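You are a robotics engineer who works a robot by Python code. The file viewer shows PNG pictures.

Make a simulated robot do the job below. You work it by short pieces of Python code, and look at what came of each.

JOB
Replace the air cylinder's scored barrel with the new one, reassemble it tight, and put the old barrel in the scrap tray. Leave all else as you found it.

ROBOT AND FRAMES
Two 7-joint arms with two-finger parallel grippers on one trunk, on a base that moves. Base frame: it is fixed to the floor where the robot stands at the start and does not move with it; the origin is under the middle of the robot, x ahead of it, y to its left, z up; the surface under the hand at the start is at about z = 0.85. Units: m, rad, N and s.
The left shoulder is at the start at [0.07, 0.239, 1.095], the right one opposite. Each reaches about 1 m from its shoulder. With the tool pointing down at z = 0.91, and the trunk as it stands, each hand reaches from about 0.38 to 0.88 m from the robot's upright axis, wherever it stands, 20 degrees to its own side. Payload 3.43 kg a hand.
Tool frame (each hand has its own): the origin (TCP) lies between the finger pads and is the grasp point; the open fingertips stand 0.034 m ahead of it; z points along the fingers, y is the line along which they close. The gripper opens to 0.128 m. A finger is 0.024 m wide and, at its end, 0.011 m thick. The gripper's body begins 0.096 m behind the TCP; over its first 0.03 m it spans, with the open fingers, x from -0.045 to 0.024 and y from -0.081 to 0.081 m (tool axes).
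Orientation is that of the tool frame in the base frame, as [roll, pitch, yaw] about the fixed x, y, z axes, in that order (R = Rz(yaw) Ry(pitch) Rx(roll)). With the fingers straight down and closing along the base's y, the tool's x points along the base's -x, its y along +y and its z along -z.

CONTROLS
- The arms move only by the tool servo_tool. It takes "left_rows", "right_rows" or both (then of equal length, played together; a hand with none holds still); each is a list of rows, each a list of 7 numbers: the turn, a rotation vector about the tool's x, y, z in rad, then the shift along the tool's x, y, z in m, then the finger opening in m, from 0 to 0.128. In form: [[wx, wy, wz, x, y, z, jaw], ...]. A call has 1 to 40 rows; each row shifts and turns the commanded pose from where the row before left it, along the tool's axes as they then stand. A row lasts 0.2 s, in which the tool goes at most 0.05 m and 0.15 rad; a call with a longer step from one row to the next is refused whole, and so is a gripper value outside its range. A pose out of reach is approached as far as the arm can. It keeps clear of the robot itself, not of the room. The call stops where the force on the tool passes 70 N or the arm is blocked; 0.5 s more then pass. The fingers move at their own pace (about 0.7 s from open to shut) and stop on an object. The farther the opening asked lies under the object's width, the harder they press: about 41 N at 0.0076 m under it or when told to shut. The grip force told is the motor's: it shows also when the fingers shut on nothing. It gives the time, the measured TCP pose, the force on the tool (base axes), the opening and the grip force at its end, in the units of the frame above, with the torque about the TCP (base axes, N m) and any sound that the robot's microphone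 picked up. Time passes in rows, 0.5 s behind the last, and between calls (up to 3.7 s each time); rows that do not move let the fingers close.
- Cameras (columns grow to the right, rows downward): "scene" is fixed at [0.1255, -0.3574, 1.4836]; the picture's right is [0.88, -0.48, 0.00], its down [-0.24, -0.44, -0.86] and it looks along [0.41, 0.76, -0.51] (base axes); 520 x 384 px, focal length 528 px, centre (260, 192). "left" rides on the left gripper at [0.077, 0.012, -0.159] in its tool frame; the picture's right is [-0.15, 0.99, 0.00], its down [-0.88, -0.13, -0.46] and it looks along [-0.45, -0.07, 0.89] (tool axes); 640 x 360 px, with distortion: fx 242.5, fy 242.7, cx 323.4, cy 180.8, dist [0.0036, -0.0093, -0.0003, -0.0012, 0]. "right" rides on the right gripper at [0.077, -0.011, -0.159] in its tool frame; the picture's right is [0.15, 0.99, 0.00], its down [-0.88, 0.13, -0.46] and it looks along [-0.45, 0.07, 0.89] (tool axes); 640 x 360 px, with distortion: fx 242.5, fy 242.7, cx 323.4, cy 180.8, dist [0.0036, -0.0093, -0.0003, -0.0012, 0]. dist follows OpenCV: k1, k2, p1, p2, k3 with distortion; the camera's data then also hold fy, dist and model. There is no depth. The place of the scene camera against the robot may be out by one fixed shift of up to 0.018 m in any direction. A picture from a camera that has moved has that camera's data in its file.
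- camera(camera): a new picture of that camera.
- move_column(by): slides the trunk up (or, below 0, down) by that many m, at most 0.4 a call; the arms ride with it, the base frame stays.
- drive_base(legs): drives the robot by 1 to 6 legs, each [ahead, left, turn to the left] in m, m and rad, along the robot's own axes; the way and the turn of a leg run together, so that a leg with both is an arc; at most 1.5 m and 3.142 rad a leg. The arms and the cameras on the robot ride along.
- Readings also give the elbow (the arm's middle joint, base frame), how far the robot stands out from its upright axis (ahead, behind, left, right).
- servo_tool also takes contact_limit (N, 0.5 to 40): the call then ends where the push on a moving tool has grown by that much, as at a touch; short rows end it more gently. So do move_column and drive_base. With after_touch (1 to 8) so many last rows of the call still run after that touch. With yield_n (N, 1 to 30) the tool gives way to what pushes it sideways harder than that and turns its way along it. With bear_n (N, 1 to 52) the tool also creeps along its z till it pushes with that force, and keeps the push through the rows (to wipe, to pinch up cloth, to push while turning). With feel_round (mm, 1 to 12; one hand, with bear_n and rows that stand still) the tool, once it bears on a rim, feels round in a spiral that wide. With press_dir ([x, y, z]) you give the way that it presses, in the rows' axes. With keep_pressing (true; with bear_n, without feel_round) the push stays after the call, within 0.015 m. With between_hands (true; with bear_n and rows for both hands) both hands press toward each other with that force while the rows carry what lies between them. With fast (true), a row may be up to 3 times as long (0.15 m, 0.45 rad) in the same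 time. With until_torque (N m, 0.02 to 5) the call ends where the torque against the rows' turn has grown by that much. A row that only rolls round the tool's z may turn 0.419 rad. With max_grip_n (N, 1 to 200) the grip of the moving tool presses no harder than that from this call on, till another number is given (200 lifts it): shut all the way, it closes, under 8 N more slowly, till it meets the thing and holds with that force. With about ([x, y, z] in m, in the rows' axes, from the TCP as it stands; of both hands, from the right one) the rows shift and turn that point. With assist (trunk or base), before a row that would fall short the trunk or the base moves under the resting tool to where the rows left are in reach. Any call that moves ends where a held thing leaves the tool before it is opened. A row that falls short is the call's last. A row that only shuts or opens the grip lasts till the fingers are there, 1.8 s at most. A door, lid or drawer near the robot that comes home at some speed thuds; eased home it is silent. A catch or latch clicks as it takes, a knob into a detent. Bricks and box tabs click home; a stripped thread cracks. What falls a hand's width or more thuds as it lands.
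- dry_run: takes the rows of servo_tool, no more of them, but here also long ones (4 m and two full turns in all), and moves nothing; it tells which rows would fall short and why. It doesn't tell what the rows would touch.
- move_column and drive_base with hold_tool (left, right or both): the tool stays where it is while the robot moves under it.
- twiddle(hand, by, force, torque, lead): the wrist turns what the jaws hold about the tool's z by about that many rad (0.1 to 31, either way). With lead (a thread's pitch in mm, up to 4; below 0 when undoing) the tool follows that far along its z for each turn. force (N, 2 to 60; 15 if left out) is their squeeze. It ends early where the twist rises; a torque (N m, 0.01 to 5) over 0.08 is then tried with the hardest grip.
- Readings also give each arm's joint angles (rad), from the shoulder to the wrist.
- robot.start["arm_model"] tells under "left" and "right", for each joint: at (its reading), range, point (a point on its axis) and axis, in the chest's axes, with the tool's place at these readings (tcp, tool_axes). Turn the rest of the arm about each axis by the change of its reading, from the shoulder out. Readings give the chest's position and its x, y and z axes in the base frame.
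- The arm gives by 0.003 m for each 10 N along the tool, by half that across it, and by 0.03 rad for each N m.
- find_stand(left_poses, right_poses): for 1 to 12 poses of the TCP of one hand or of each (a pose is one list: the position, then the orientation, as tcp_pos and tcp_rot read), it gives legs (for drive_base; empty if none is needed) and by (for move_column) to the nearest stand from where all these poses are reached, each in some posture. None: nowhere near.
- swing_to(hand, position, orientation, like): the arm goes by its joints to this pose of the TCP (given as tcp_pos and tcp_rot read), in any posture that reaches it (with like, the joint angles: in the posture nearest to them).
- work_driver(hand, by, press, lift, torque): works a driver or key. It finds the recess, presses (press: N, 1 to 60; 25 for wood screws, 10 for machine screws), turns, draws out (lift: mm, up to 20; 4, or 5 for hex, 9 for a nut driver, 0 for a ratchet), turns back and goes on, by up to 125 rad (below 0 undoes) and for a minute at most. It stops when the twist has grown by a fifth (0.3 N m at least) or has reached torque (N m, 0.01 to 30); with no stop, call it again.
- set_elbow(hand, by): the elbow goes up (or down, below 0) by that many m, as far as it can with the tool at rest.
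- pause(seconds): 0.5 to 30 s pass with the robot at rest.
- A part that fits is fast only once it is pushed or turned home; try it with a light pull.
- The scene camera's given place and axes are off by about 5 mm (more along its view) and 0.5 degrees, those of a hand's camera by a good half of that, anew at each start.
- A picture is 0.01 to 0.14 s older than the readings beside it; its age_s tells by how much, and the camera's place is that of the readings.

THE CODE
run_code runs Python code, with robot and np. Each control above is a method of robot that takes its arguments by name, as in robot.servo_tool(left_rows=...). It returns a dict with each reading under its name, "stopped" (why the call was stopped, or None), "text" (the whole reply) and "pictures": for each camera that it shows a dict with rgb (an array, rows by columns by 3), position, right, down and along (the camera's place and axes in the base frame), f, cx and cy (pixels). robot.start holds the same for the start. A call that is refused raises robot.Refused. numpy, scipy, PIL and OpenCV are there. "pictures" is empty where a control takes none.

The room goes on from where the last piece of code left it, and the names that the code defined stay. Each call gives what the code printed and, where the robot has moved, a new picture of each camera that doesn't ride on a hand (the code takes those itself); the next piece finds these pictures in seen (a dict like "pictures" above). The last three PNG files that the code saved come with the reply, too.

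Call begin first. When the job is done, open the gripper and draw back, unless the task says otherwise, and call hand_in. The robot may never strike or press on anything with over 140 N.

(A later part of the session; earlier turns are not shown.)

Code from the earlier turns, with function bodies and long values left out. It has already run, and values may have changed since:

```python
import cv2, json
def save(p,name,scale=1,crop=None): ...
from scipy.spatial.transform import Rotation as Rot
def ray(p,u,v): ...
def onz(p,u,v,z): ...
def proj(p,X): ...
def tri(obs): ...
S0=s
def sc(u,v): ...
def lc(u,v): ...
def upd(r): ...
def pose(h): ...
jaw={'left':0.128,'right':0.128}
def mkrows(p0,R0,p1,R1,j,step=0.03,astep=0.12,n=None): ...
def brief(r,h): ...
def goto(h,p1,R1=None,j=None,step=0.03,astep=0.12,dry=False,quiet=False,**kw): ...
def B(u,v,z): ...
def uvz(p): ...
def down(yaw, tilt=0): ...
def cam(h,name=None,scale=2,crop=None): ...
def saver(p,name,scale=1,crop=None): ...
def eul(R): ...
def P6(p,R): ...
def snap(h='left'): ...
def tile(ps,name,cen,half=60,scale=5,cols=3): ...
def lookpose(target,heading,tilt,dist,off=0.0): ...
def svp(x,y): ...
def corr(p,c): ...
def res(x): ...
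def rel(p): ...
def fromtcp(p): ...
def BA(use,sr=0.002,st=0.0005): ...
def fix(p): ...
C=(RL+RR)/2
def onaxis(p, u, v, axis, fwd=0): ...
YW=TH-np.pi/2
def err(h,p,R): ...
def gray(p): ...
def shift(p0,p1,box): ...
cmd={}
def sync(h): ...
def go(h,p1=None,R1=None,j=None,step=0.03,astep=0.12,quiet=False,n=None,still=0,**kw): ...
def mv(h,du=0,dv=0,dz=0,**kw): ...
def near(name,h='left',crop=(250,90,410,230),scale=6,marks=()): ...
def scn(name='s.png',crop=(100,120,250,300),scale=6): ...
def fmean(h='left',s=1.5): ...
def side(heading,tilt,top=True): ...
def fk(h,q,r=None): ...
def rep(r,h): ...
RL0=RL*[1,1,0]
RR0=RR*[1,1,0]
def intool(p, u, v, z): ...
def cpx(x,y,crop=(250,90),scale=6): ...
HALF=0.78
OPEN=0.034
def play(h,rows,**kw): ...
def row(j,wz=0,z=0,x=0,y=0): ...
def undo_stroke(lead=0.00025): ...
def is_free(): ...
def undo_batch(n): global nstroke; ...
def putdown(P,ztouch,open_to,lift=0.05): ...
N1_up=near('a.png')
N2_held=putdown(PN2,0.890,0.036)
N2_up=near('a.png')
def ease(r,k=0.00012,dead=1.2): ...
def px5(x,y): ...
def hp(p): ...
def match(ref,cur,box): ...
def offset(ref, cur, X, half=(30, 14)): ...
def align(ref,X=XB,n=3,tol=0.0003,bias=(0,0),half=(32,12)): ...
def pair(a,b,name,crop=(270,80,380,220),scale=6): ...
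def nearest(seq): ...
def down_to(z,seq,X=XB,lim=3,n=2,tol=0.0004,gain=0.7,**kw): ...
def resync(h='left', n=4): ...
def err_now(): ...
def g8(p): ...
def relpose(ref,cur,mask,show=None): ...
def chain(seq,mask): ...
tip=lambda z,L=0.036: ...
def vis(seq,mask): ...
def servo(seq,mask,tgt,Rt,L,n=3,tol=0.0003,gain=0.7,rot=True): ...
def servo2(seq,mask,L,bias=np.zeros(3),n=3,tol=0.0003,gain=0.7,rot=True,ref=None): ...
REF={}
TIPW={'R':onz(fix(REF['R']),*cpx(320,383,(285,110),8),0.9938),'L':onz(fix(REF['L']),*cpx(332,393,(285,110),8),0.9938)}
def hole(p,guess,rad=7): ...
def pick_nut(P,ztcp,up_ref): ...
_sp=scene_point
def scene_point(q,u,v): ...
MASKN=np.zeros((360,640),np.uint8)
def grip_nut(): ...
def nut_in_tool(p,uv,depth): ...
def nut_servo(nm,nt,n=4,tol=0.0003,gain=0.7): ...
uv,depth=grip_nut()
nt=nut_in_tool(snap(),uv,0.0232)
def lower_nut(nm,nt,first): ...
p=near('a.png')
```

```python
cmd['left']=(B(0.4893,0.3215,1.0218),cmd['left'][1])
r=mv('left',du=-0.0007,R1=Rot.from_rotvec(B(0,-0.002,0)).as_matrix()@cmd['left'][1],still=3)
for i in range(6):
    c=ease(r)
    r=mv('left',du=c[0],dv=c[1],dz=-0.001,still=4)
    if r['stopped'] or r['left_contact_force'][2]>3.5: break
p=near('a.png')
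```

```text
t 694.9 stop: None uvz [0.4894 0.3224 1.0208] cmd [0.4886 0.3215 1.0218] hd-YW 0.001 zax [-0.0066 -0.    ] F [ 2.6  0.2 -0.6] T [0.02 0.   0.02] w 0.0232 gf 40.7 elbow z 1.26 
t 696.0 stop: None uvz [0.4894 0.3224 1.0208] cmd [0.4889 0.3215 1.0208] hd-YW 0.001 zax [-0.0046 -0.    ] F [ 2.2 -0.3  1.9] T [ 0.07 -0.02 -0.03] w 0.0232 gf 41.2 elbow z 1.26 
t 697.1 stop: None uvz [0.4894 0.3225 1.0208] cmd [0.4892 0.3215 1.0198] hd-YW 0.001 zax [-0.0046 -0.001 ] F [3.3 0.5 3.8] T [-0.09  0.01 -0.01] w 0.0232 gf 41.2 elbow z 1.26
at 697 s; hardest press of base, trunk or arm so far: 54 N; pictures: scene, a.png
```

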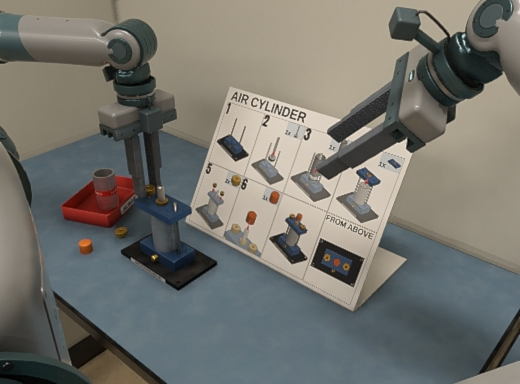

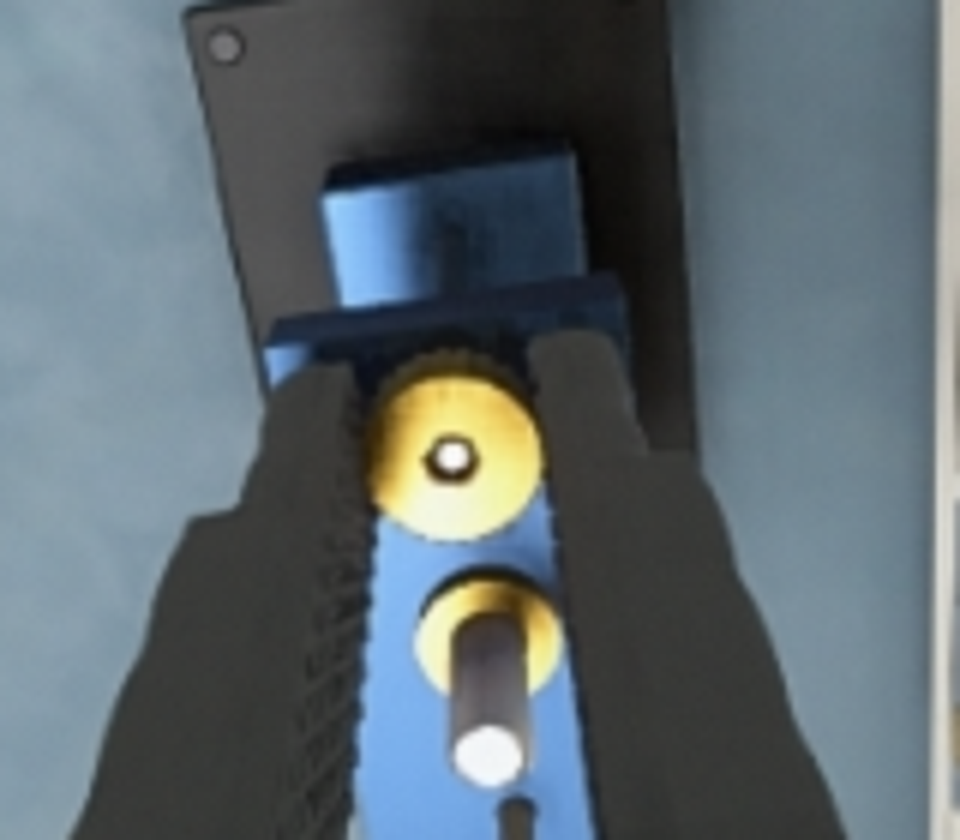

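```python
PUSH=0.0012
def heading():
    R=cmd['left'][1]; return (np.arctan2(-R[1,0],-R[0,0])-YW+np.pi)%(2*np.pi)-np.pi
def line(r,tag=''):
    F=uvz(np.array(r['left_contact_force']))
    print(tag,'hd %.2f'%heading(),'z',r['left_tcp_pos'][2],'cmd %.4f'%cmd['left'][0][2],'F',F.round(1),'Tz',r['left_wrist_torque'][2],'w',r['left_grip_width'],r['stopped'] or '',[l for l in r['text'].split('\n') if 'heard' in l or 'leant' in l])
def turn_cw(total,parts,snug):
    for k in range(parts):
        a=total/parts; n=int(np.ceil(a/0.26))
        r=play('left',[row(0,wz=a/n)]*n+[row(0)]*2,until_torque=0.35)
        if r['stopped'] or r['left_wrist_torque'][2]>snug: return r,True
    return r,False
def regrip(lead=0.00022,push=PUSH):
    back=HALF-heading(); n=max(1,int(np.ceil(back/0.32)))
    rows=[row(0,z=-push),row(0),row(0),row(OPEN)]+[row(OPEN,wz=-back/n)]*n+[row(OPEN,z=lead),row(OPEN),row(0),row(0),row(0,z=push)]
    return play('left',rows)
r=play('left',[row(0,wz=-HALF/6)]*6+[row(0)]*3); line(r,'back')
r,s_=turn_cw(2*HALF,3,0.12); line(r,1); ns=1
def run_down(n,parts):
    global ns
    for i in range(n):
        r=regrip()
        if r['stopped']: line(r,'regrip'); return 'stopped'
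        r,s_=turn_cw(2*HALF,parts,0.12); ns+=1; line(r,ns)
        if s_: return 'snug'
    return 'more'
if not s_: print(run_down(5,2))
p=near('a.png')
```

```text
back hd 0.78 z 1.0205 cmd 1.0198 F [-0.  -1.3  3.9] Tz -0.3 w 0.0238  []
1 hd -0.78 z 1.0202 cmd 1.0198 F [-0.8 -1.6  2.3] Tz -0.01 w 0.0238  []
2 hd -0.78 z 1.0195 cmd 1.0196 F [3.1 0.6 3.3] Tz 0.05 w 0.0238  []
3 hd -0.78 z 1.0212 cmd 1.0194 F [-0.5 -2.7  5.6] Tz 0.0 w 0.0238  []
4 hd -0.78 z 1.0196 cmd 1.0191 F [-0.8 -0.7  3.8] Tz 0.03 w 0.0238  []
5 hd -0.78 z 1.0192 cmd 1.0189 F [ 0.8 -2.8  2.5] Tz 0.02 w 0.0238  []
6 hd -0.78 z 1.0196 cmd 1.0187 F [1.9 0.7 2.8] Tz -0.02 w 0.0238  []
more
at 732 s; hardest press of base, trunk or arm so far: 54 N; pictures: scene, a.png
```

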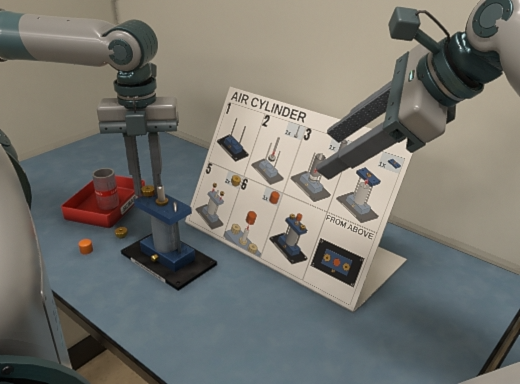

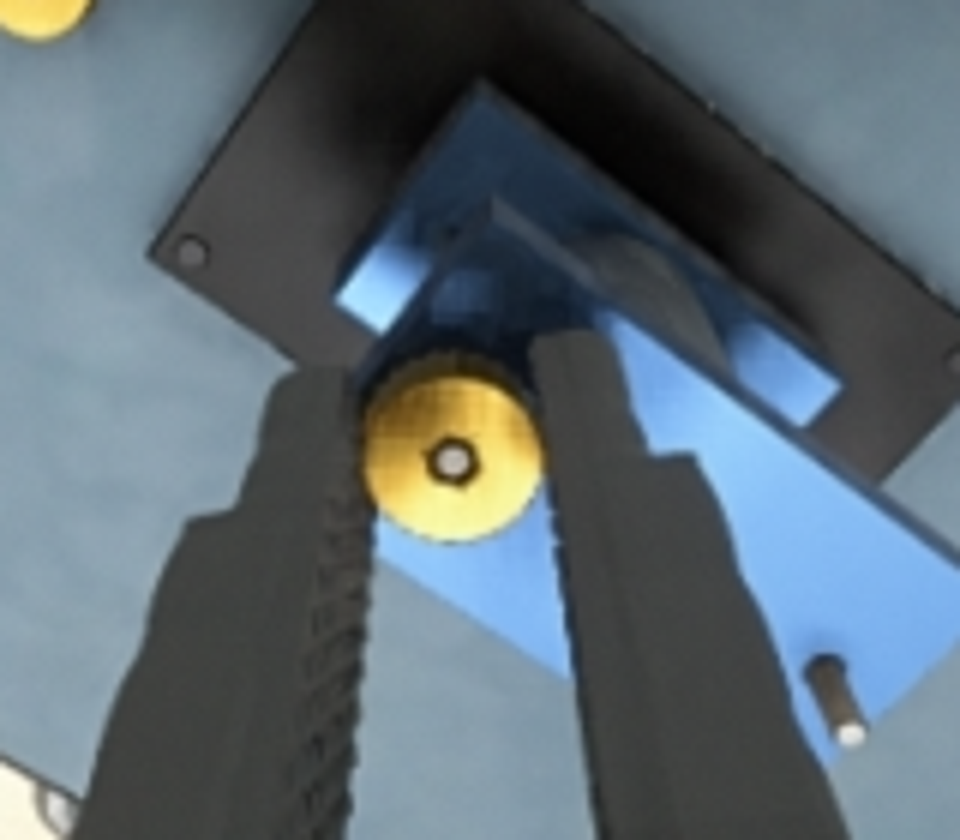

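```python
r=play('left',[row(0,z=-0.001)]*3+[row(0)]*4); line(r,'pull')
fz=r['left_contact_force'][2]
r=play('left',[row(0,z=0.001)]*3+[row(0)]*2); line(r,'back down')
if fz<-2.5:
    res_=run_down(6,2); print(res_)
    if res_=='more': print(run_down(8,4))
p=near('a.png')
```

```text
pull hd -0.78 z 1.0196 cmd 1.0217 F [-2.4 -0.2 -5.6] Tz -0.03 w 0.0238  []
back down hd -0.78 z 1.0196 cmd 1.0187 F [-1.6  0.2  2.4] Tz -0.05 w 0.0238  []
7 hd -0.78 z 1.0189 cmd 1.0185 F [-0.3 -2.5  2.9] Tz 0.01 w 0.0237  []
8 hd -0.78 z 1.0187 cmd 1.0183 F [-2.3  1.1  2.9] Tz 0.02 w 0.0237  []
9 hd -0.78 z 1.0176 cmd 1.0180 F [ 0.  -1.7  0.4] Tz 0.0 w 0.0237  []
10 hd -0.78 z 1.0188 cmd 1.0178 F [ 3.2 -0.9  2.7] Tz 0.06 w 0.0236  []
11 hd -0.78 z 1.0171 cmd 1.0176 F [-0.1 -2.1  0.2] Tz 0.0 w 0.0236  []
12 hd -0.78 z 1.0176 cmd 1.0174 F [-0.1 -2.3  0.6] Tz 0.03 w 0.0235  []
more
13 hd -0.78 z 1.0184 cmd 1.0172 F [2.7 0.1 0.2] Tz 0.02 w 0.0234  []
14 hd -0.78 z 1.0172 cmd 1.0169 F [0.1 1.6 3.2] Tz 0.01 w 0.0234  []
15 hd -0.78 z 1.0177 cmd 1.0167 F [-1.2 -1.6  2.8] Tz 0.03 w 0.0233  []
16 hd -0.78 z 1.0176 cmd 1.0165 F [0.8 0.  3.1] Tz 0.02 w 0.0233  []
17 hd -0.78 z 1.0177 cmd 1.0163 F [ 0.4 -2.   4.9] Tz 0.04 w 0.0233  []
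18 hd -0.78 z 1.0164 cmd 1.0161 F [-0.1 -2.4  2.4] Tz 0.06 w 0.0233  []
19 hd -0.78 z 1.017 cmd 1.0158 F [ 0.1 -3.4  2.4] Tz 0.15 w 0.0233  []
snug
at 820 s; hardest press of base, trunk or arm so far: 54 N; pictures: scene, a.png
```

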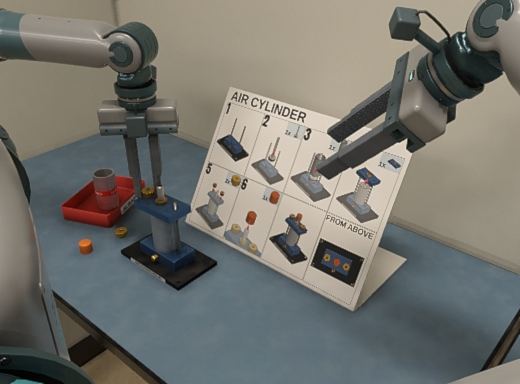

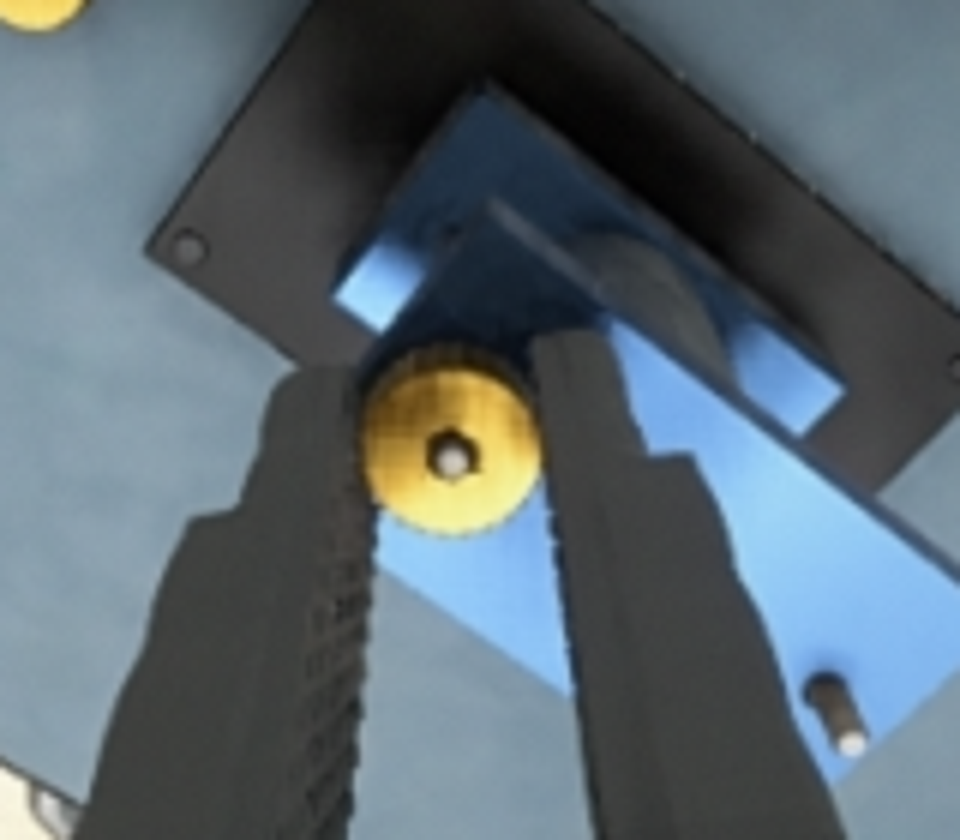

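```python
L_cmd=cmd['left'][0].copy()
r=play('left',[row(0,z=-PUSH),row(0),row(0),row(0.036)])
r=go('left',R1=down(YW),quiet=True); err_now()
r=mv('left',dz=0.048,step=0.012,quiet=True)
p=pick_nut(B(0.4757,0.4155,0),0.8897,N1_up)
uv,depth=grip_nut()
nt=nut_in_tool(snap(),uv,0.0235); print(nt)
r=go('left',np.r_[cmd['left'][0][:2],1.075],quiet=True)
r=go('left',RR0+[0,0,1.075],down(YW),quiet=True); err_now()
r=go('left',RR0+[0,0,1.039],step=0.005,contact_limit=3); err_now()
p,d=nut_servo('R',nt)
pair(REF['R'],p,'a.png',crop=(285,110,365,210),scale=8); scn();
```

```text
meas-cmd [-0.4  0.5 -0.2] [-0.   4.6  3.4]
   meas-cmd [-2.4 -0.3  0.4] [ 1.   1.6 -0.6]
  z 0.9205 nut in tool [ 2.73  1.88 54.5 ] [326.5 149. ]
  z 0.9203 nut in tool [ 0.82  0.53 54.3 ] [325.3 151.2]
  z 0.8958 nut in tool [-0.    0.47 29.8 ] [325.5 162.3]
  z 0.8904 nut in tool [-0.9  -0.15 24.4 ] [324.9 165.9]
  z 0.89 nut in tool [-0.15  0.21 24.  ] [325.3 165.2]
t 833.4 stop: None uvz [0.4776 0.4171 0.8901] cmd [0.4769 0.4168 0.8897] hd-YW 0.000 zax [-0.0026 -0.    ] F [-0.9  0.4  0.1] T [0.   0.   0.03] w 0.0233 gf 41.0 elbow z 1.30 
(np.float64(324.8113361849114), np.float64(165.35742507890973)) (np.float64(324.80917982067666), np.float64(165.38393882029237)) 0.02410000000000001
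[-0.     -0.0001  0.0235]
   meas-cmd [-0.4  1.1 -1. ] [-0.   4.6  0.4]
t 841.7 stop: None uvz [0.4881 0.2485 1.0381] cmd [0.4882 0.2467 1.039 ] hd-YW 0.000 zax [-0.0026 -0.    ] F [-1.3  0.4  0.1] T [ 0.01  0.01 -0.02] w 0.0233 gf 40.9 elbow z 1.18 
   meas-cmd [-0.1  1.8 -0.9] [-0.   2.6  0.4]
   tip - nut bottom, mm [ 0.67 -1.1  -4.98] tilt [-0.2  0.7] (189, 0.07)
   tip - nut bottom, mm [ 0.7  -0.65 -4.99] tilt [-0.7  0.2] (189, 0.07)
   tip - nut bottom, mm [ 0.34  0.71 -5.46] tilt [-0. -1.] (189, 0.08)
   tip - nut bottom, mm [ 0.18  0.25 -5.2 ] tilt [-0.1 -0.3] (189, 0.07)
   tip - nut bottom, mm [ 0.14 -0.37 -4.93] tilt [-0.2 -0.2] (189, 0.07)
at 844 s; hardest press of base, trunk or arm so far: 54 N; pictures: scene, a.png, s.png
```

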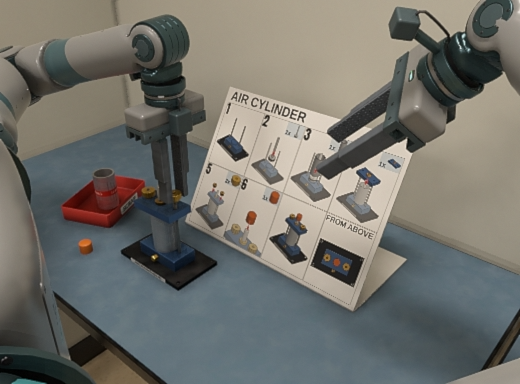

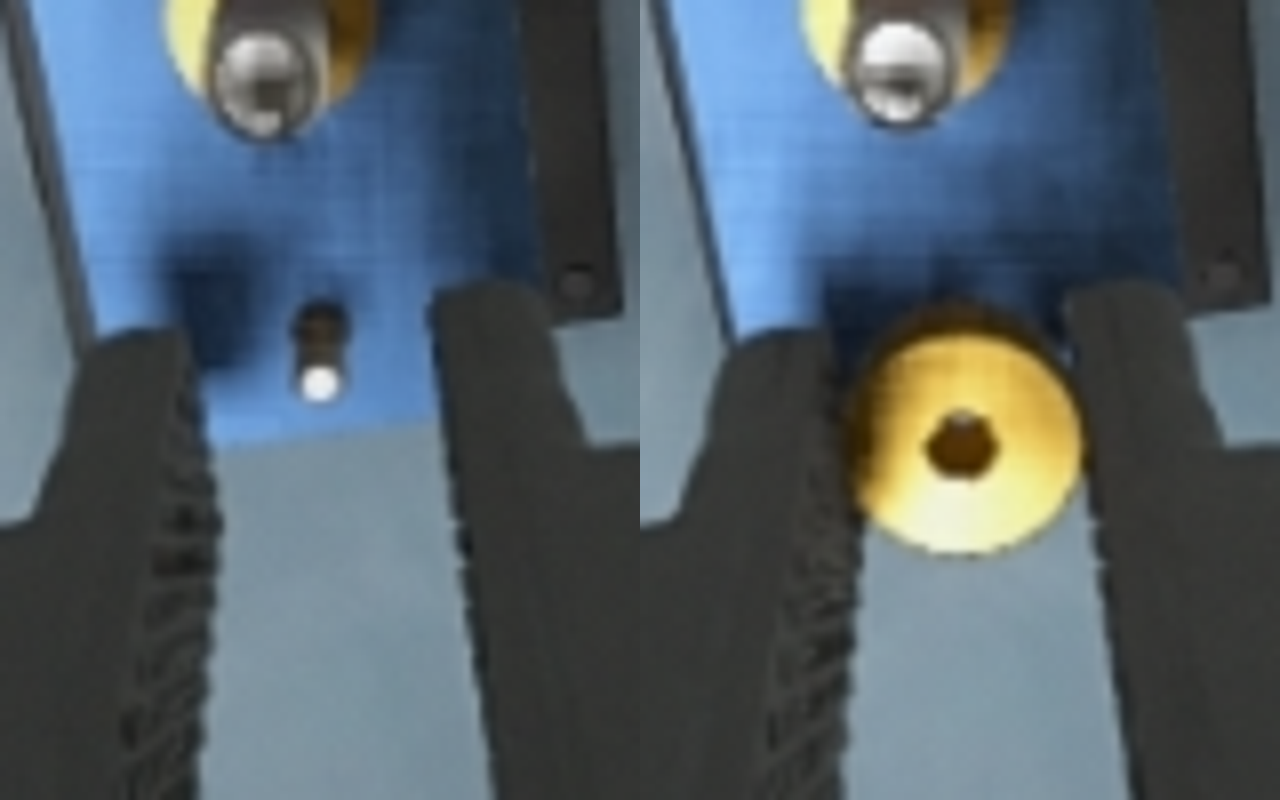

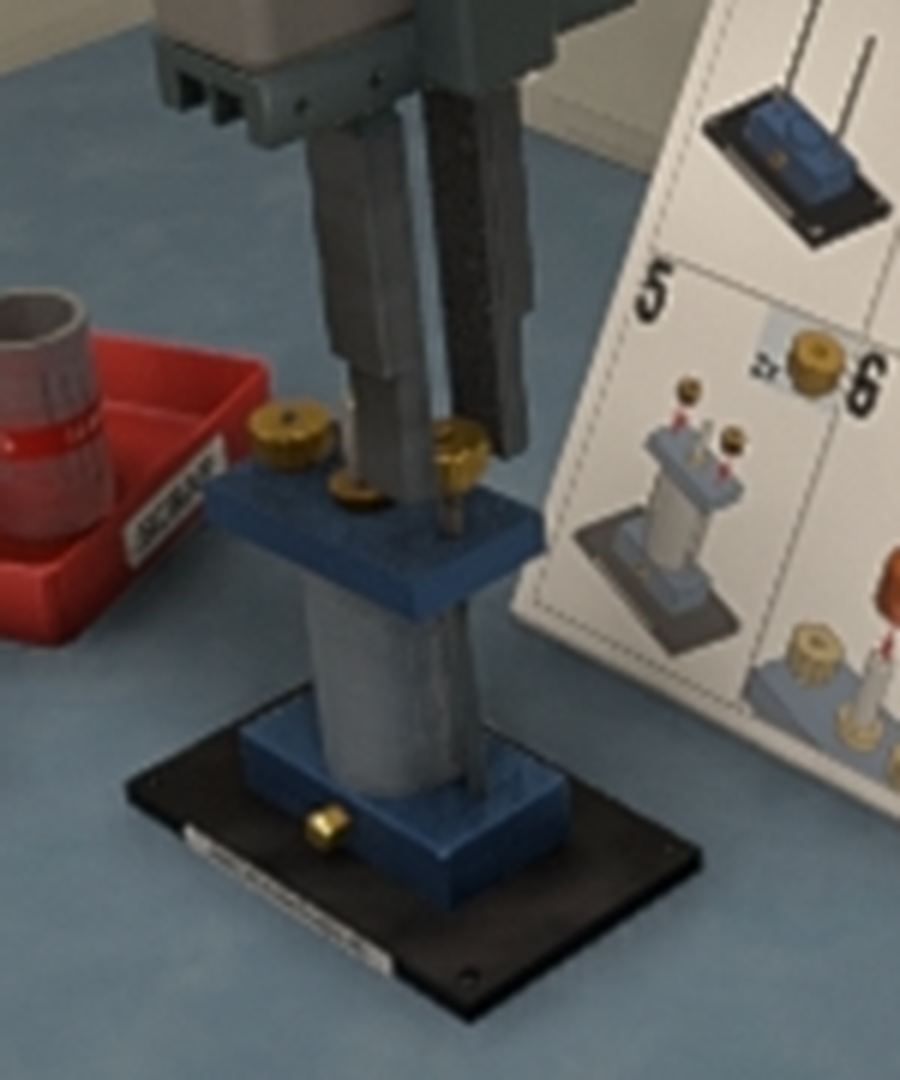

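```python
r=mv('left',dz=-0.003,step=0.001,contact_limit=3)
p,d=nut_servo('R',nt,n=3,tol=0.0004,gain=0.6)
for i in range(12):
    c=ease(r)
    r=mv('left',du=c[0],dv=c[1],dz=-0.0015,step=0.00075,still=4)
    if r['stopped'] or r['left_contact_force'][2]>3: break
p=near('a.png')
```

```text
t 844.8 stop: None uvz [0.4885 0.2474 1.036 ] cmd [0.4896 0.2461 1.036 ] hd-YW 0.000 zax [-0.0026 -0.    ] F [-0.3  0.  -0.2] T [-0.01  0.01  0.  ] w 0.0233 gf 40.8 elbow z 1.18 
   tip - nut bottom, mm [-0.04 -0.14 -2.36] tilt [-1. -0.] (189, 0.07)
t 846.2 stop: None uvz [0.4896 0.2483 1.0338] cmd [0.4896 0.2461 1.0345] hd-YW 0.000 zax [-0.0026 -0.    ] F [-0.2  0.2 -1.5] T [ 0.03  0.01 -0.02] w 0.0233 gf 40.5 elbow z 1.18 
t 847.7 stop: None uvz [0.4895 0.2482 1.032 ] cmd [0.4896 0.2461 1.033 ] hd-YW 0.000 zax [-0.0026 -0.    ] F [ 0.2  0.5 -0.8] T [ 0.02 -0.02  0.01] w 0.0233 gf 40.8 elbow z 1.18 
t 849.2 stop: None uvz [0.4889 0.2471 1.0313] cmd [0.4896 0.2461 1.0315] hd-YW 0.000 zax [-0.0026 -0.    ] F [-0.5 -0.6 -0.9] T [0.   0.03 0.  ] w 0.0233 gf 41.2 elbow z 1.18 
t 850.7 stop: None uvz [0.4883 0.2473 1.0291] cmd [0.4896 0.2461 1.03  ] hd-YW 0.000 zax [-0.0026 -0.    ] F [-0.6 -0.3 -0.3] T [0.02 0.02 0.03] w 0.0233 gf 41.1 elbow z 1.18 
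t 852.2 stop: None uvz [0.4888 0.2471 1.0288] cmd [0.4896 0.2461 1.0285] hd-YW 0.000 zax [-0.0026 -0.    ] F [-0.5 -0.1 -0.2] T [0.   0.   0.01] w 0.0233 gf 41.1 elbow z 1.18 
t 853.7 stop: None uvz [0.4887 0.2478 1.0271] cmd [0.4896 0.2461 1.027 ] hd-YW 0.000 zax [-0.0026 -0.    ] F [ 0.4 -0.1 -0.5] T [-0.02  0.02 -0.02] w 0.0233 gf 41.6 elbow z 1.18 
t 855.2 stop: None uvz [0.4881 0.2459 1.026 ] cmd [0.4896 0.2461 1.0255] hd-YW 0.000 zax [-0.0026  0.001 ] F [-0.4  0.3  0.4] T [0.05 0.02 0.01] w 0.0233 gf 41.0 elbow z 1.18 
t 856.7 stop: None uvz [0.4894 0.2473 1.0234] cmd [0.4896 0.2461 1.024 ] hd-YW 0.000 zax [-0.0046  0.001 ] F [-0.6  2.8  0.2] T [ 0.09  0.01 -0.01] w 0.0233 gf 41.2 elbow z 1.18 
t 858.2 stop: None uvz [0.4883 0.2472 1.0222] cmd [0.4896 0.2465 1.0225] hd-YW 0.000 zax [-0.0046  0.001 ] F [-2.6  0.7 -1.1] T [0.04 0.04 0.01] w 0.0233 gf 41.6 elbow z 1.18 
t 859.7 stop: None uvz [0.4892 0.2473 1.0216] cmd [0.4893 0.2465 1.021 ] hd-YW 0.000 zax [-0.0046  0.003 ] F [-0.7  2.6  1.8] T [ 0.08  0.07 -0.05] w 0.0233 gf 40.9 elbow z 1.18 
t 861.2 stop: None uvz [0.4892 0.2474 1.0216] cmd [0.4893 0.2468 1.0195] hd-YW 0.000 zax [-0.0046  0.001 ] F [-1.9  0.5  2.6] T [ 0.05  0.06 -0.04] w 0.0233 gf 40.7 elbow z 1.18 
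t 862.7 stop: None uvz [0.4891 0.2475 1.0215] cmd [0.489  0.2468 1.018 ] hd-YW -0.002 zax [-0.0026  0.    ] F [-0.7 -0.7 11.3] T [ 0.08  0.1  -0.01] w 0.0233 gf 40.5 elbow z 1.18
at 863 s; hardest press of base, trunk or arm so far: 54 N; pictures: scene, a.png
```

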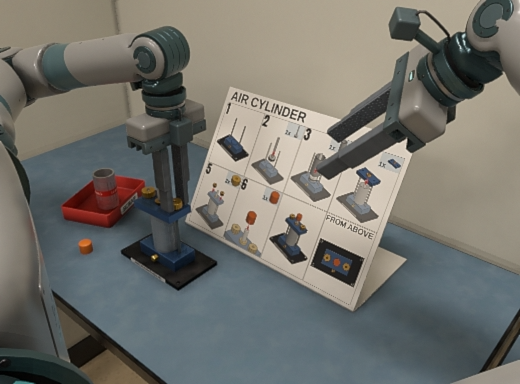

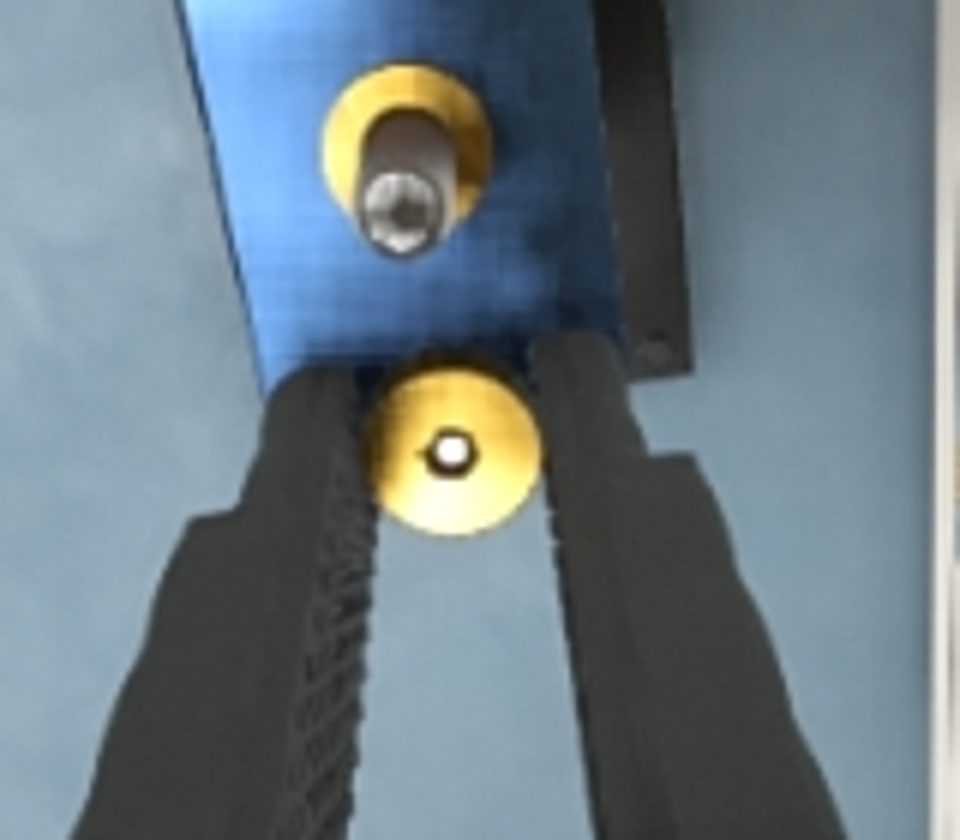

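```python
r=mv('left',dz=0.0018,still=3)
r,s_=turn_cw(HALF,2,0.12); line(r,0.5); ns=0.5
if not s_: print(run_down(3,3))
r=play('left',[row(0,z=-0.001)]*3+[row(0)]*4); line(r,'pull')
r=play('left',[row(0,z=0.001)]*3+[row(0)]*2); line(r,'back down')
R_cmd=cmd['left'][0].copy()
p=near('a.png'); scn();
```

```text
t 863.6 stop: None uvz [0.4891 0.2475 1.0216] cmd [0.489  0.2468 1.0198] hd-YW -0.002 zax [-0.0046  0.    ] F [-1.9  0.1  5.8] T [ 0.04  0.08 -0.01] w 0.0233 gf 40.9 elbow z 1.18 
0.5 hd -0.78 z 1.0214 cmd 1.0198 F [-1.7 -0.4  3.1] Tz 0.03 w 0.0233  []
1.5 hd -0.78 z 1.0202 cmd 1.0196 F [-0.7 -1.   3.4] Tz -0.01 w 0.0231  []
2.5 hd -0.78 z 1.0203 cmd 1.0194 F [2.3 0.1 3.6] Tz 0.0 w 0.0231  []
3.5 hd -0.78 z 1.0197 cmd 1.0191 F [-0.1 -2.4  4.1] Tz 0.02 w 0.0231  []
more
pull hd -0.78 z 1.0198 cmd 1.0221 F [ 1.3 -0.6 -6.1] Tz 0.03 w 0.0231  []
back down hd -0.78 z 1.0197 cmd 1.0191 F [ 0.3 -2.4  3.4] Tz 0.01 w 0.0231  []
at 887 s; hardest press of base, trunk or arm so far: 54 N; pictures: scene, a.png, s.png
```

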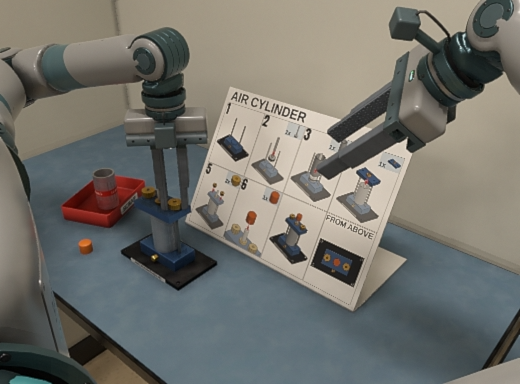

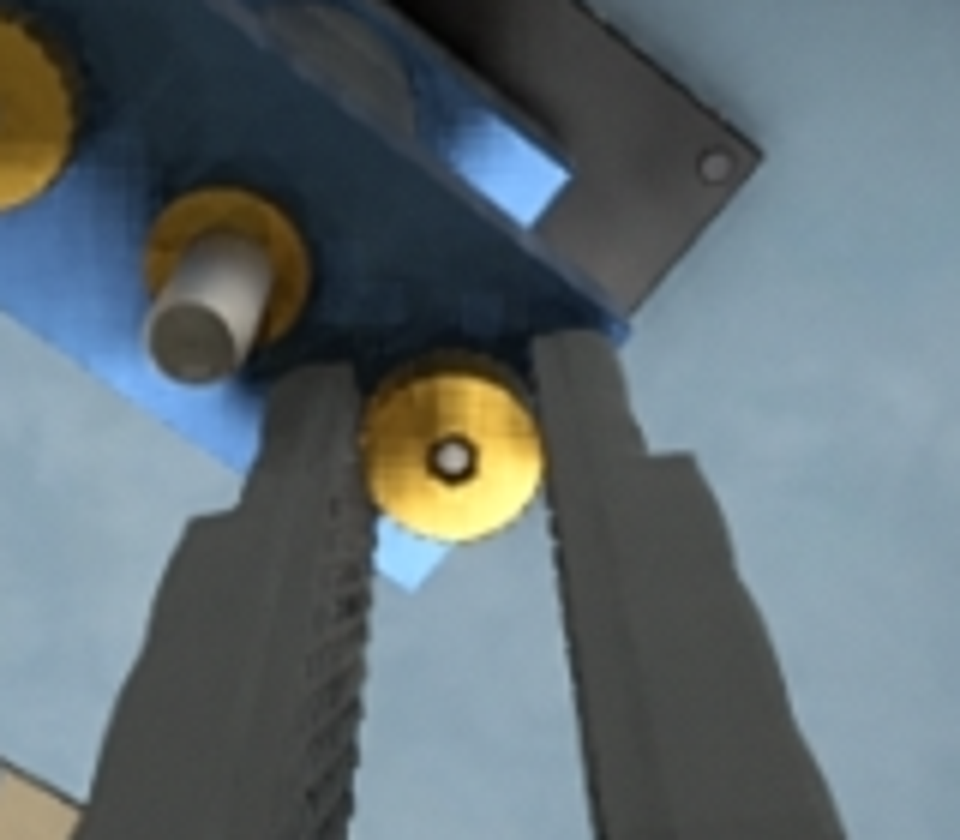

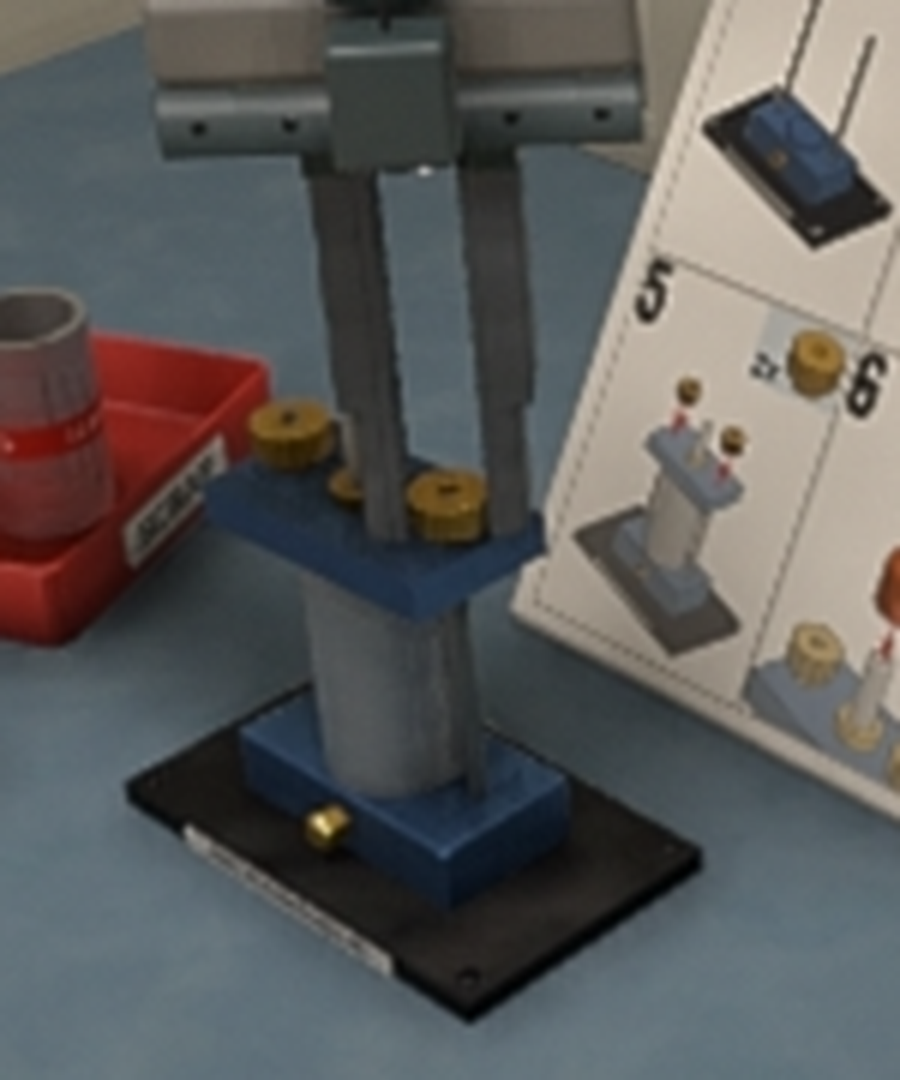

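```python
def scene_avg(n=3):
    ps=[cam('scene') for i in range(n)]; z=dict(ps[0]); z['rgb']=np.mean([p['rgb'] for p in ps],0).round().astype(np.uint8); return z
def match_rgb(ref,cur,box):
    x0,y0,x1,y1=box
    def f(p):
        a=p['rgb'].astype(np.float32)+6; return np.log(a.sum(2)).astype(np.float32)
    W=np.array([[1,0,x0],[0,1,y0]],np.float32)
    cc,W=cv2.findTransformECC(f(ref)[y0:y1,x0:x1],f(cur),W,cv2.MOTION_TRANSLATION,(3,100,1e-6),None,1)
    return (W[:,2]-[x0,y0]).round(2),round(cc,2)
def capstate():
    s=scene_avg(); print('   cap right end',*match_rgb(S0,s,(182,211,195,219)),' left end',*match_rgb(S0,s,(131,201,142,212)),' plate',*match_rgb(S0,s,(118,244,135,260))); return s
def to_nut(P,z):
    r=play('left',[row(0,z=-PUSH),row(0),row(0),row(0.036)]) if jaw['left']==0 else None
    r=go('left',R1=down(YW),quiet=True)
    r=go('left',np.r_[cmd['left'][0][:2],1.062],step=0.012,quiet=True)
    r=go('left',np.r_[P[:2],1.062],quiet=True)
    r=go('left',np.r_[P[:2],1.035],step=0.012,quiet=True)
    r=go('left',np.r_[P[:2],z],step=0.005,contact_limit=4,quiet=True); err_now()
    assert not r['stopped']
capstate()
to_nut(L_cmd,1.017)
for k in range(4):
    r=go('left',R1=down(YW-HALF),j=OPEN,astep=0.14,still=2,quiet=True)
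    r=play('left',[row(0),row(0)]+[row(0,wz=-0.15)]+[row(0)]*2); line(r,'undo start')
    r=play('left',[row(0,wz=-(2*HALF-0.15)/6,z=0)]*6+[row(0)]*2); line(r,'undo end')
    r=play('left',[row(OPEN),row(OPEN,z=-0.00025)])
    s=capstate()
save(s,'s.png',6,(100,120,250,300))
```

```text
cap right end [-0.31 -1.72] 0.96  left end [-0.22  0.18] 0.9  plate [-0.02 -0.05] 1.0
   meas-cmd [ 0.5  0.6 -0.6] [-2.   1.6  2.4]
undo start hd -0.63 z 1.0168 cmd 1.0170 F [ 0.6 -2.3  1.1] Tz -0.1 w 0.023  []
undo end hd 0.78 z 1.017 cmd 1.0170 F [ 1.4 -2.9  0.8] Tz -0.04 w 0.023  []
   cap right end [-0.15 -1.59] 0.97  left end [-0.76  0.62] 0.77  plate [-0.03 -0.03] 1.0
undo start hd -0.63 z 1.0175 cmd 1.0172 F [ 1.2 -2.9  0. ] Tz -0.01 w 0.0232  []
undo end hd 0.78 z 1.0178 cmd 1.0172 F [ 0.2 -2.3 -0.1] Tz -0.03 w 0.0232  []
   cap right end [-0.15 -0.92] 0.98  left end [-0.79  0.68] 0.77  plate [-0.03 -0.03] 1.0
undo start hd -0.63 z 1.0178 cmd 1.0175 F [ 2.3 -0.2  0.6] Tz -0.06 w 0.0234  []
undo end hd 0.78 z 1.0171 cmd 1.0175 F [-0.1 -2.2 -0.7] Tz -0.05 w 0.0234  []
   cap right end [-0.09 -0.22] 0.98  left end [-0.67  0.53] 0.78  plate [-0.02 -0.05] 1.0
undo start hd -0.63 z 1.0184 cmd 1.0178 F [-0.4 -1.8  0.4] Tz -0.02 w 0.0232  []
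undo end hd 0.78 z 1.019 cmd 1.0178 F [ 0.4 -1.8 -0.5] Tz 0.0 w 0.0232  []
   cap right end [-0.09 -0.11] 0.98  left end [-0.8   0.67] 0.77  plate [-0.03 -0.05] 1.0
at 922 s; hardest press of base, trunk or arm so far: 54 N; pictures: scene, s.png
```

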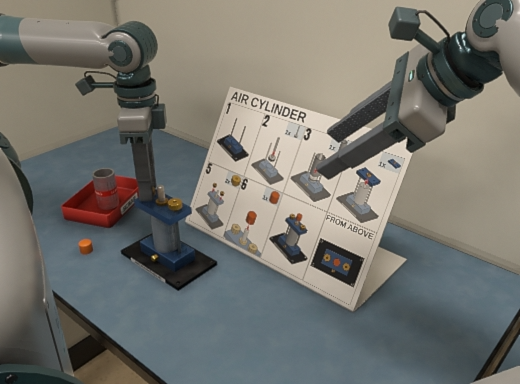

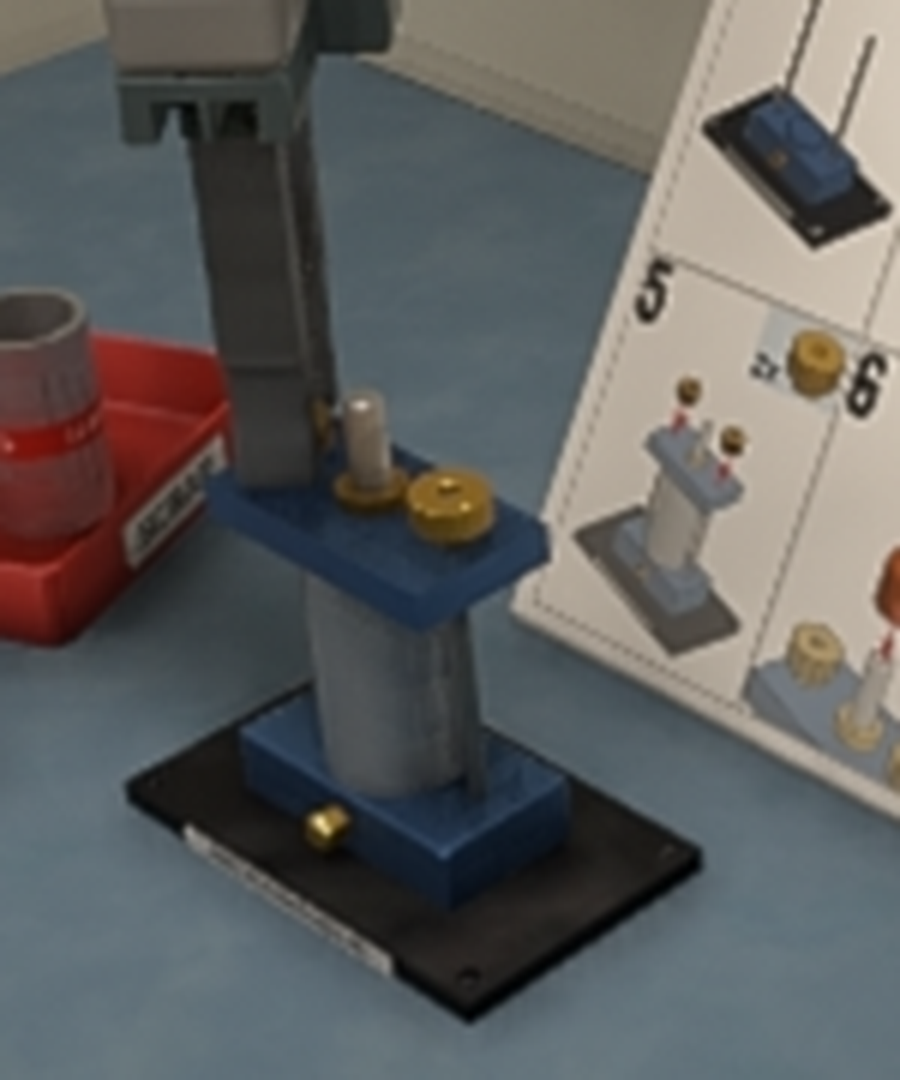

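```python
r=play('left',[row(0),row(0),row(0,z=0.0005)])
r,s_=turn_cw(1.25,2,0.12); line(r,'L')
capstate()
L_cmd=cmd['left'][0].copy()
to_nut(R_cmd,R_cmd[2]+PUSH)
r=go('left',R1=down(YW+HALF),j=OPEN,astep=0.14,still=2,quiet=True)
r=play('left',[row(0,z=0.00025),row(0),row(0,z=PUSH)])
r,s_=turn_cw(2*HALF,2,0.12); ns=4.5; line(r,ns)
if not s_: print(run_down(9,2))
s=capstate(); save(s,'s.png',6,(100,120,250,300))
```

```text
L hd -0.47 z 1.0174 cmd 1.0175 F [ 0.3 -2.6  2.9] Tz 0.03 w 0.0232  []
   cap right end [-0.12 -0.06] 0.99  left end [-0.82  0.78] 0.76  plate [-0.02 -0.05] 1.0
   meas-cmd [-0.8  1.1 -2.1] [-1.   1.6 -4.6]
4.5 hd -0.78 z 1.0201 cmd 1.0189 F [0.3 2.6 1.8] Tz 0.05 w 0.0234  []
5.5 hd -0.78 z 1.0194 cmd 1.0187 F [0.3 2.8 2.7] Tz 0.05 w 0.0234  []
6.5 hd -0.78 z 1.0193 cmd 1.0184 F [4.9 1.5 2.9] Tz 0.03 w 0.0234  []
7.5 hd -0.78 z 1.0184 cmd 1.0182 F [1.8 2.1 2.9] Tz 0.03 w 0.0231  []
8.5 hd -0.78 z 1.0189 cmd 1.0180 F [2.4 0.7 0.4] Tz 0.03 w 0.0231  []
9.5 hd -0.78 z 1.0186 cmd 1.0178 F [ 2.2 -0.8  3.7] Tz 0.02 w 0.0231  []
10.5 hd -0.78 z 1.0179 cmd 1.0176 F [ 1.8 -0.7  3.2] Tz 0.01 w 0.0231  []
11.5 hd -0.78 z 1.0186 cmd 1.0173 F [2.  1.5 3.8] Tz 0.01 w 0.0231  []
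12.5 hd -0.78 z 1.018 cmd 1.0171 F [4.2 0.9 0.6] Tz 0.02 w 0.0231  []
13.5 hd -0.78 z 1.0176 cmd 1.0169 F [ 1.5 -2.   3. ] Tz 0.01 w 0.0231  []
more
   cap right end [-0.08 -0.15] 0.98  left end [-0.11 -0.02] 0.88  plate [-0.02 -0.05] 1.0
at 990 s; hardest press of base, trunk or arm so far: 54 N; pictures: scene, s.png
```

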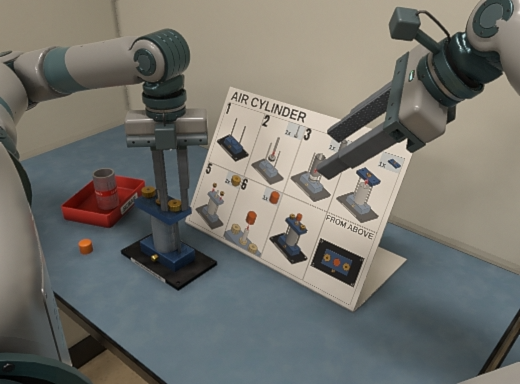

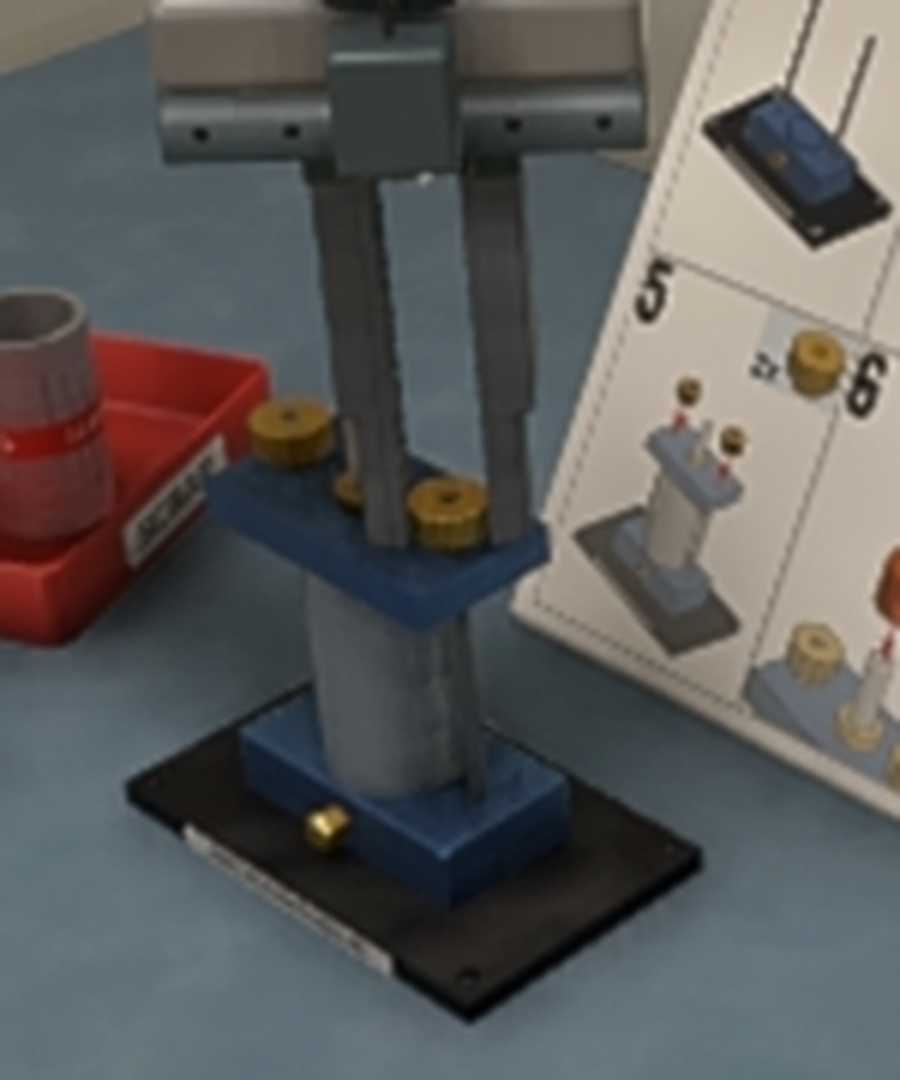

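```python
def fine_cw(total,step,target,verbose=True):
    done=0
    while done<total-1e-6:
        a=min(step,total-done)
        r=play('left',[row(0,wz=a)]+[row(0)]*3); done+=a
        if verbose: line(r,'  +%.2f'%done)
        if r['stopped'] or r['left_wrist_torque'][2]>target: return r,True
    return r,False
print(run_down(1,3))
for k in range(3):
    r=regrip(); r,s_=fine_cw(2*HALF,0.195,0.15); ns+=1
    s=capstate()
    if s_: break
print(ns); save(s,'s.png',6,(100,120,250,300))
```

```text
14.5 hd -0.78 z 1.0171 cmd 1.0167 F [-0.8  3.1  3.7] Tz 0.01 w 0.0231  []
more
  +0.20 hd 0.59 z 1.0172 cmd 1.0165 F [-3.5  0.3  3.5] Tz 0.06 w 0.0231  []
  +0.39 hd 0.39 z 1.0172 cmd 1.0165 F [-2.8  0.1  2.9] Tz 0.06 w 0.0231  []
  +0.58 hd 0.20 z 1.0171 cmd 1.0165 F [-1.2  1.1  3.1] Tz 0.05 w 0.0231  []
  +0.78 hd 0.00 z 1.0171 cmd 1.0165 F [-1.6 -1.1  2.8] Tz 0.02 w 0.0231  []
  +0.98 hd -0.19 z 1.017 cmd 1.0165 F [-0.3 -1.5  3.1] Tz 0.03 w 0.0231  []
  +1.17 hd -0.39 z 1.017 cmd 1.0165 F [-0.8 -1.7  2.9] Tz 0.02 w 0.0231  []
  +1.37 hd -0.58 z 1.017 cmd 1.0165 F [ 0.2 -3.8  3.3] Tz 0.04 w 0.0231  []
  +1.56 hd -0.78 z 1.0169 cmd 1.0165 F [ 2.6 -0.8  3.4] Tz -0.01 w 0.0231  []
   cap right end [-0.1  -0.16] 0.98  left end [-0.07 -0.07] 0.87  plate [-0.01 -0.05] 1.0
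  +0.20 hd 0.59 z 1.0171 cmd 1.0162 F [1.5 0.8 2.2] Tz 0.06 w 0.0231  []
  +0.39 hd 0.39 z 1.0171 cmd 1.0162 F [ 3.  -0.4  3.7] Tz 0.04 w 0.0231  []
  +0.58 hd 0.20 z 1.017 cmd 1.0162 F [1.1 1.8 4. ] Tz 0.03 w 0.0231  []
  +0.78 hd 0.00 z 1.017 cmd 1.0162 F [1.9 1.2 3.4] Tz 0.04 w 0.0231  []
  +0.98 hd -0.19 z 1.017 cmd 1.0162 F [0.7 0.8 3.4] Tz 0.08 w 0.0231  []
  +1.17 hd -0.39 z 1.0169 cmd 1.0162 F [-1.8  1.1  3.5] Tz 0.09 w 0.0231  []
  +1.37 hd -0.58 z 1.0169 cmd 1.0162 F [-2.   0.5  3.5] Tz 0.1 w 0.0231  []
  +1.56 hd -0.78 z 1.0169 cmd 1.0162 F [-0.9 -1.9  3.3] Tz 0.11 w 0.0231  []
   cap right end [-0.08 -0.11] 0.98  left end [-0.09 -0.1 ] 0.88  plate [-0.01 -0.05] 1.0
  +0.20 hd 0.59 z 1.0161 cmd 1.0160 F [2.4 0.9 0.6] Tz 0.13 w 0.0231  []
  +0.39 hd 0.39 z 1.0161 cmd 1.0160 F [2.6 0.5 0.2] Tz 0.12 w 0.0231  []
  +0.58 hd 0.20 z 1.0161 cmd 1.0160 F [3.  0.6 0.3] Tz 0.16 w 0.0231  []
   cap right end [-0.11  0.11] 0.99  left end [ 0.06 -0.18] 0.94  plate [-0.02 -0.06] 1.0
17.5
at 1025 s; hardest press of base, trunk or arm so far: 54 N; pictures: scene, s.png
```

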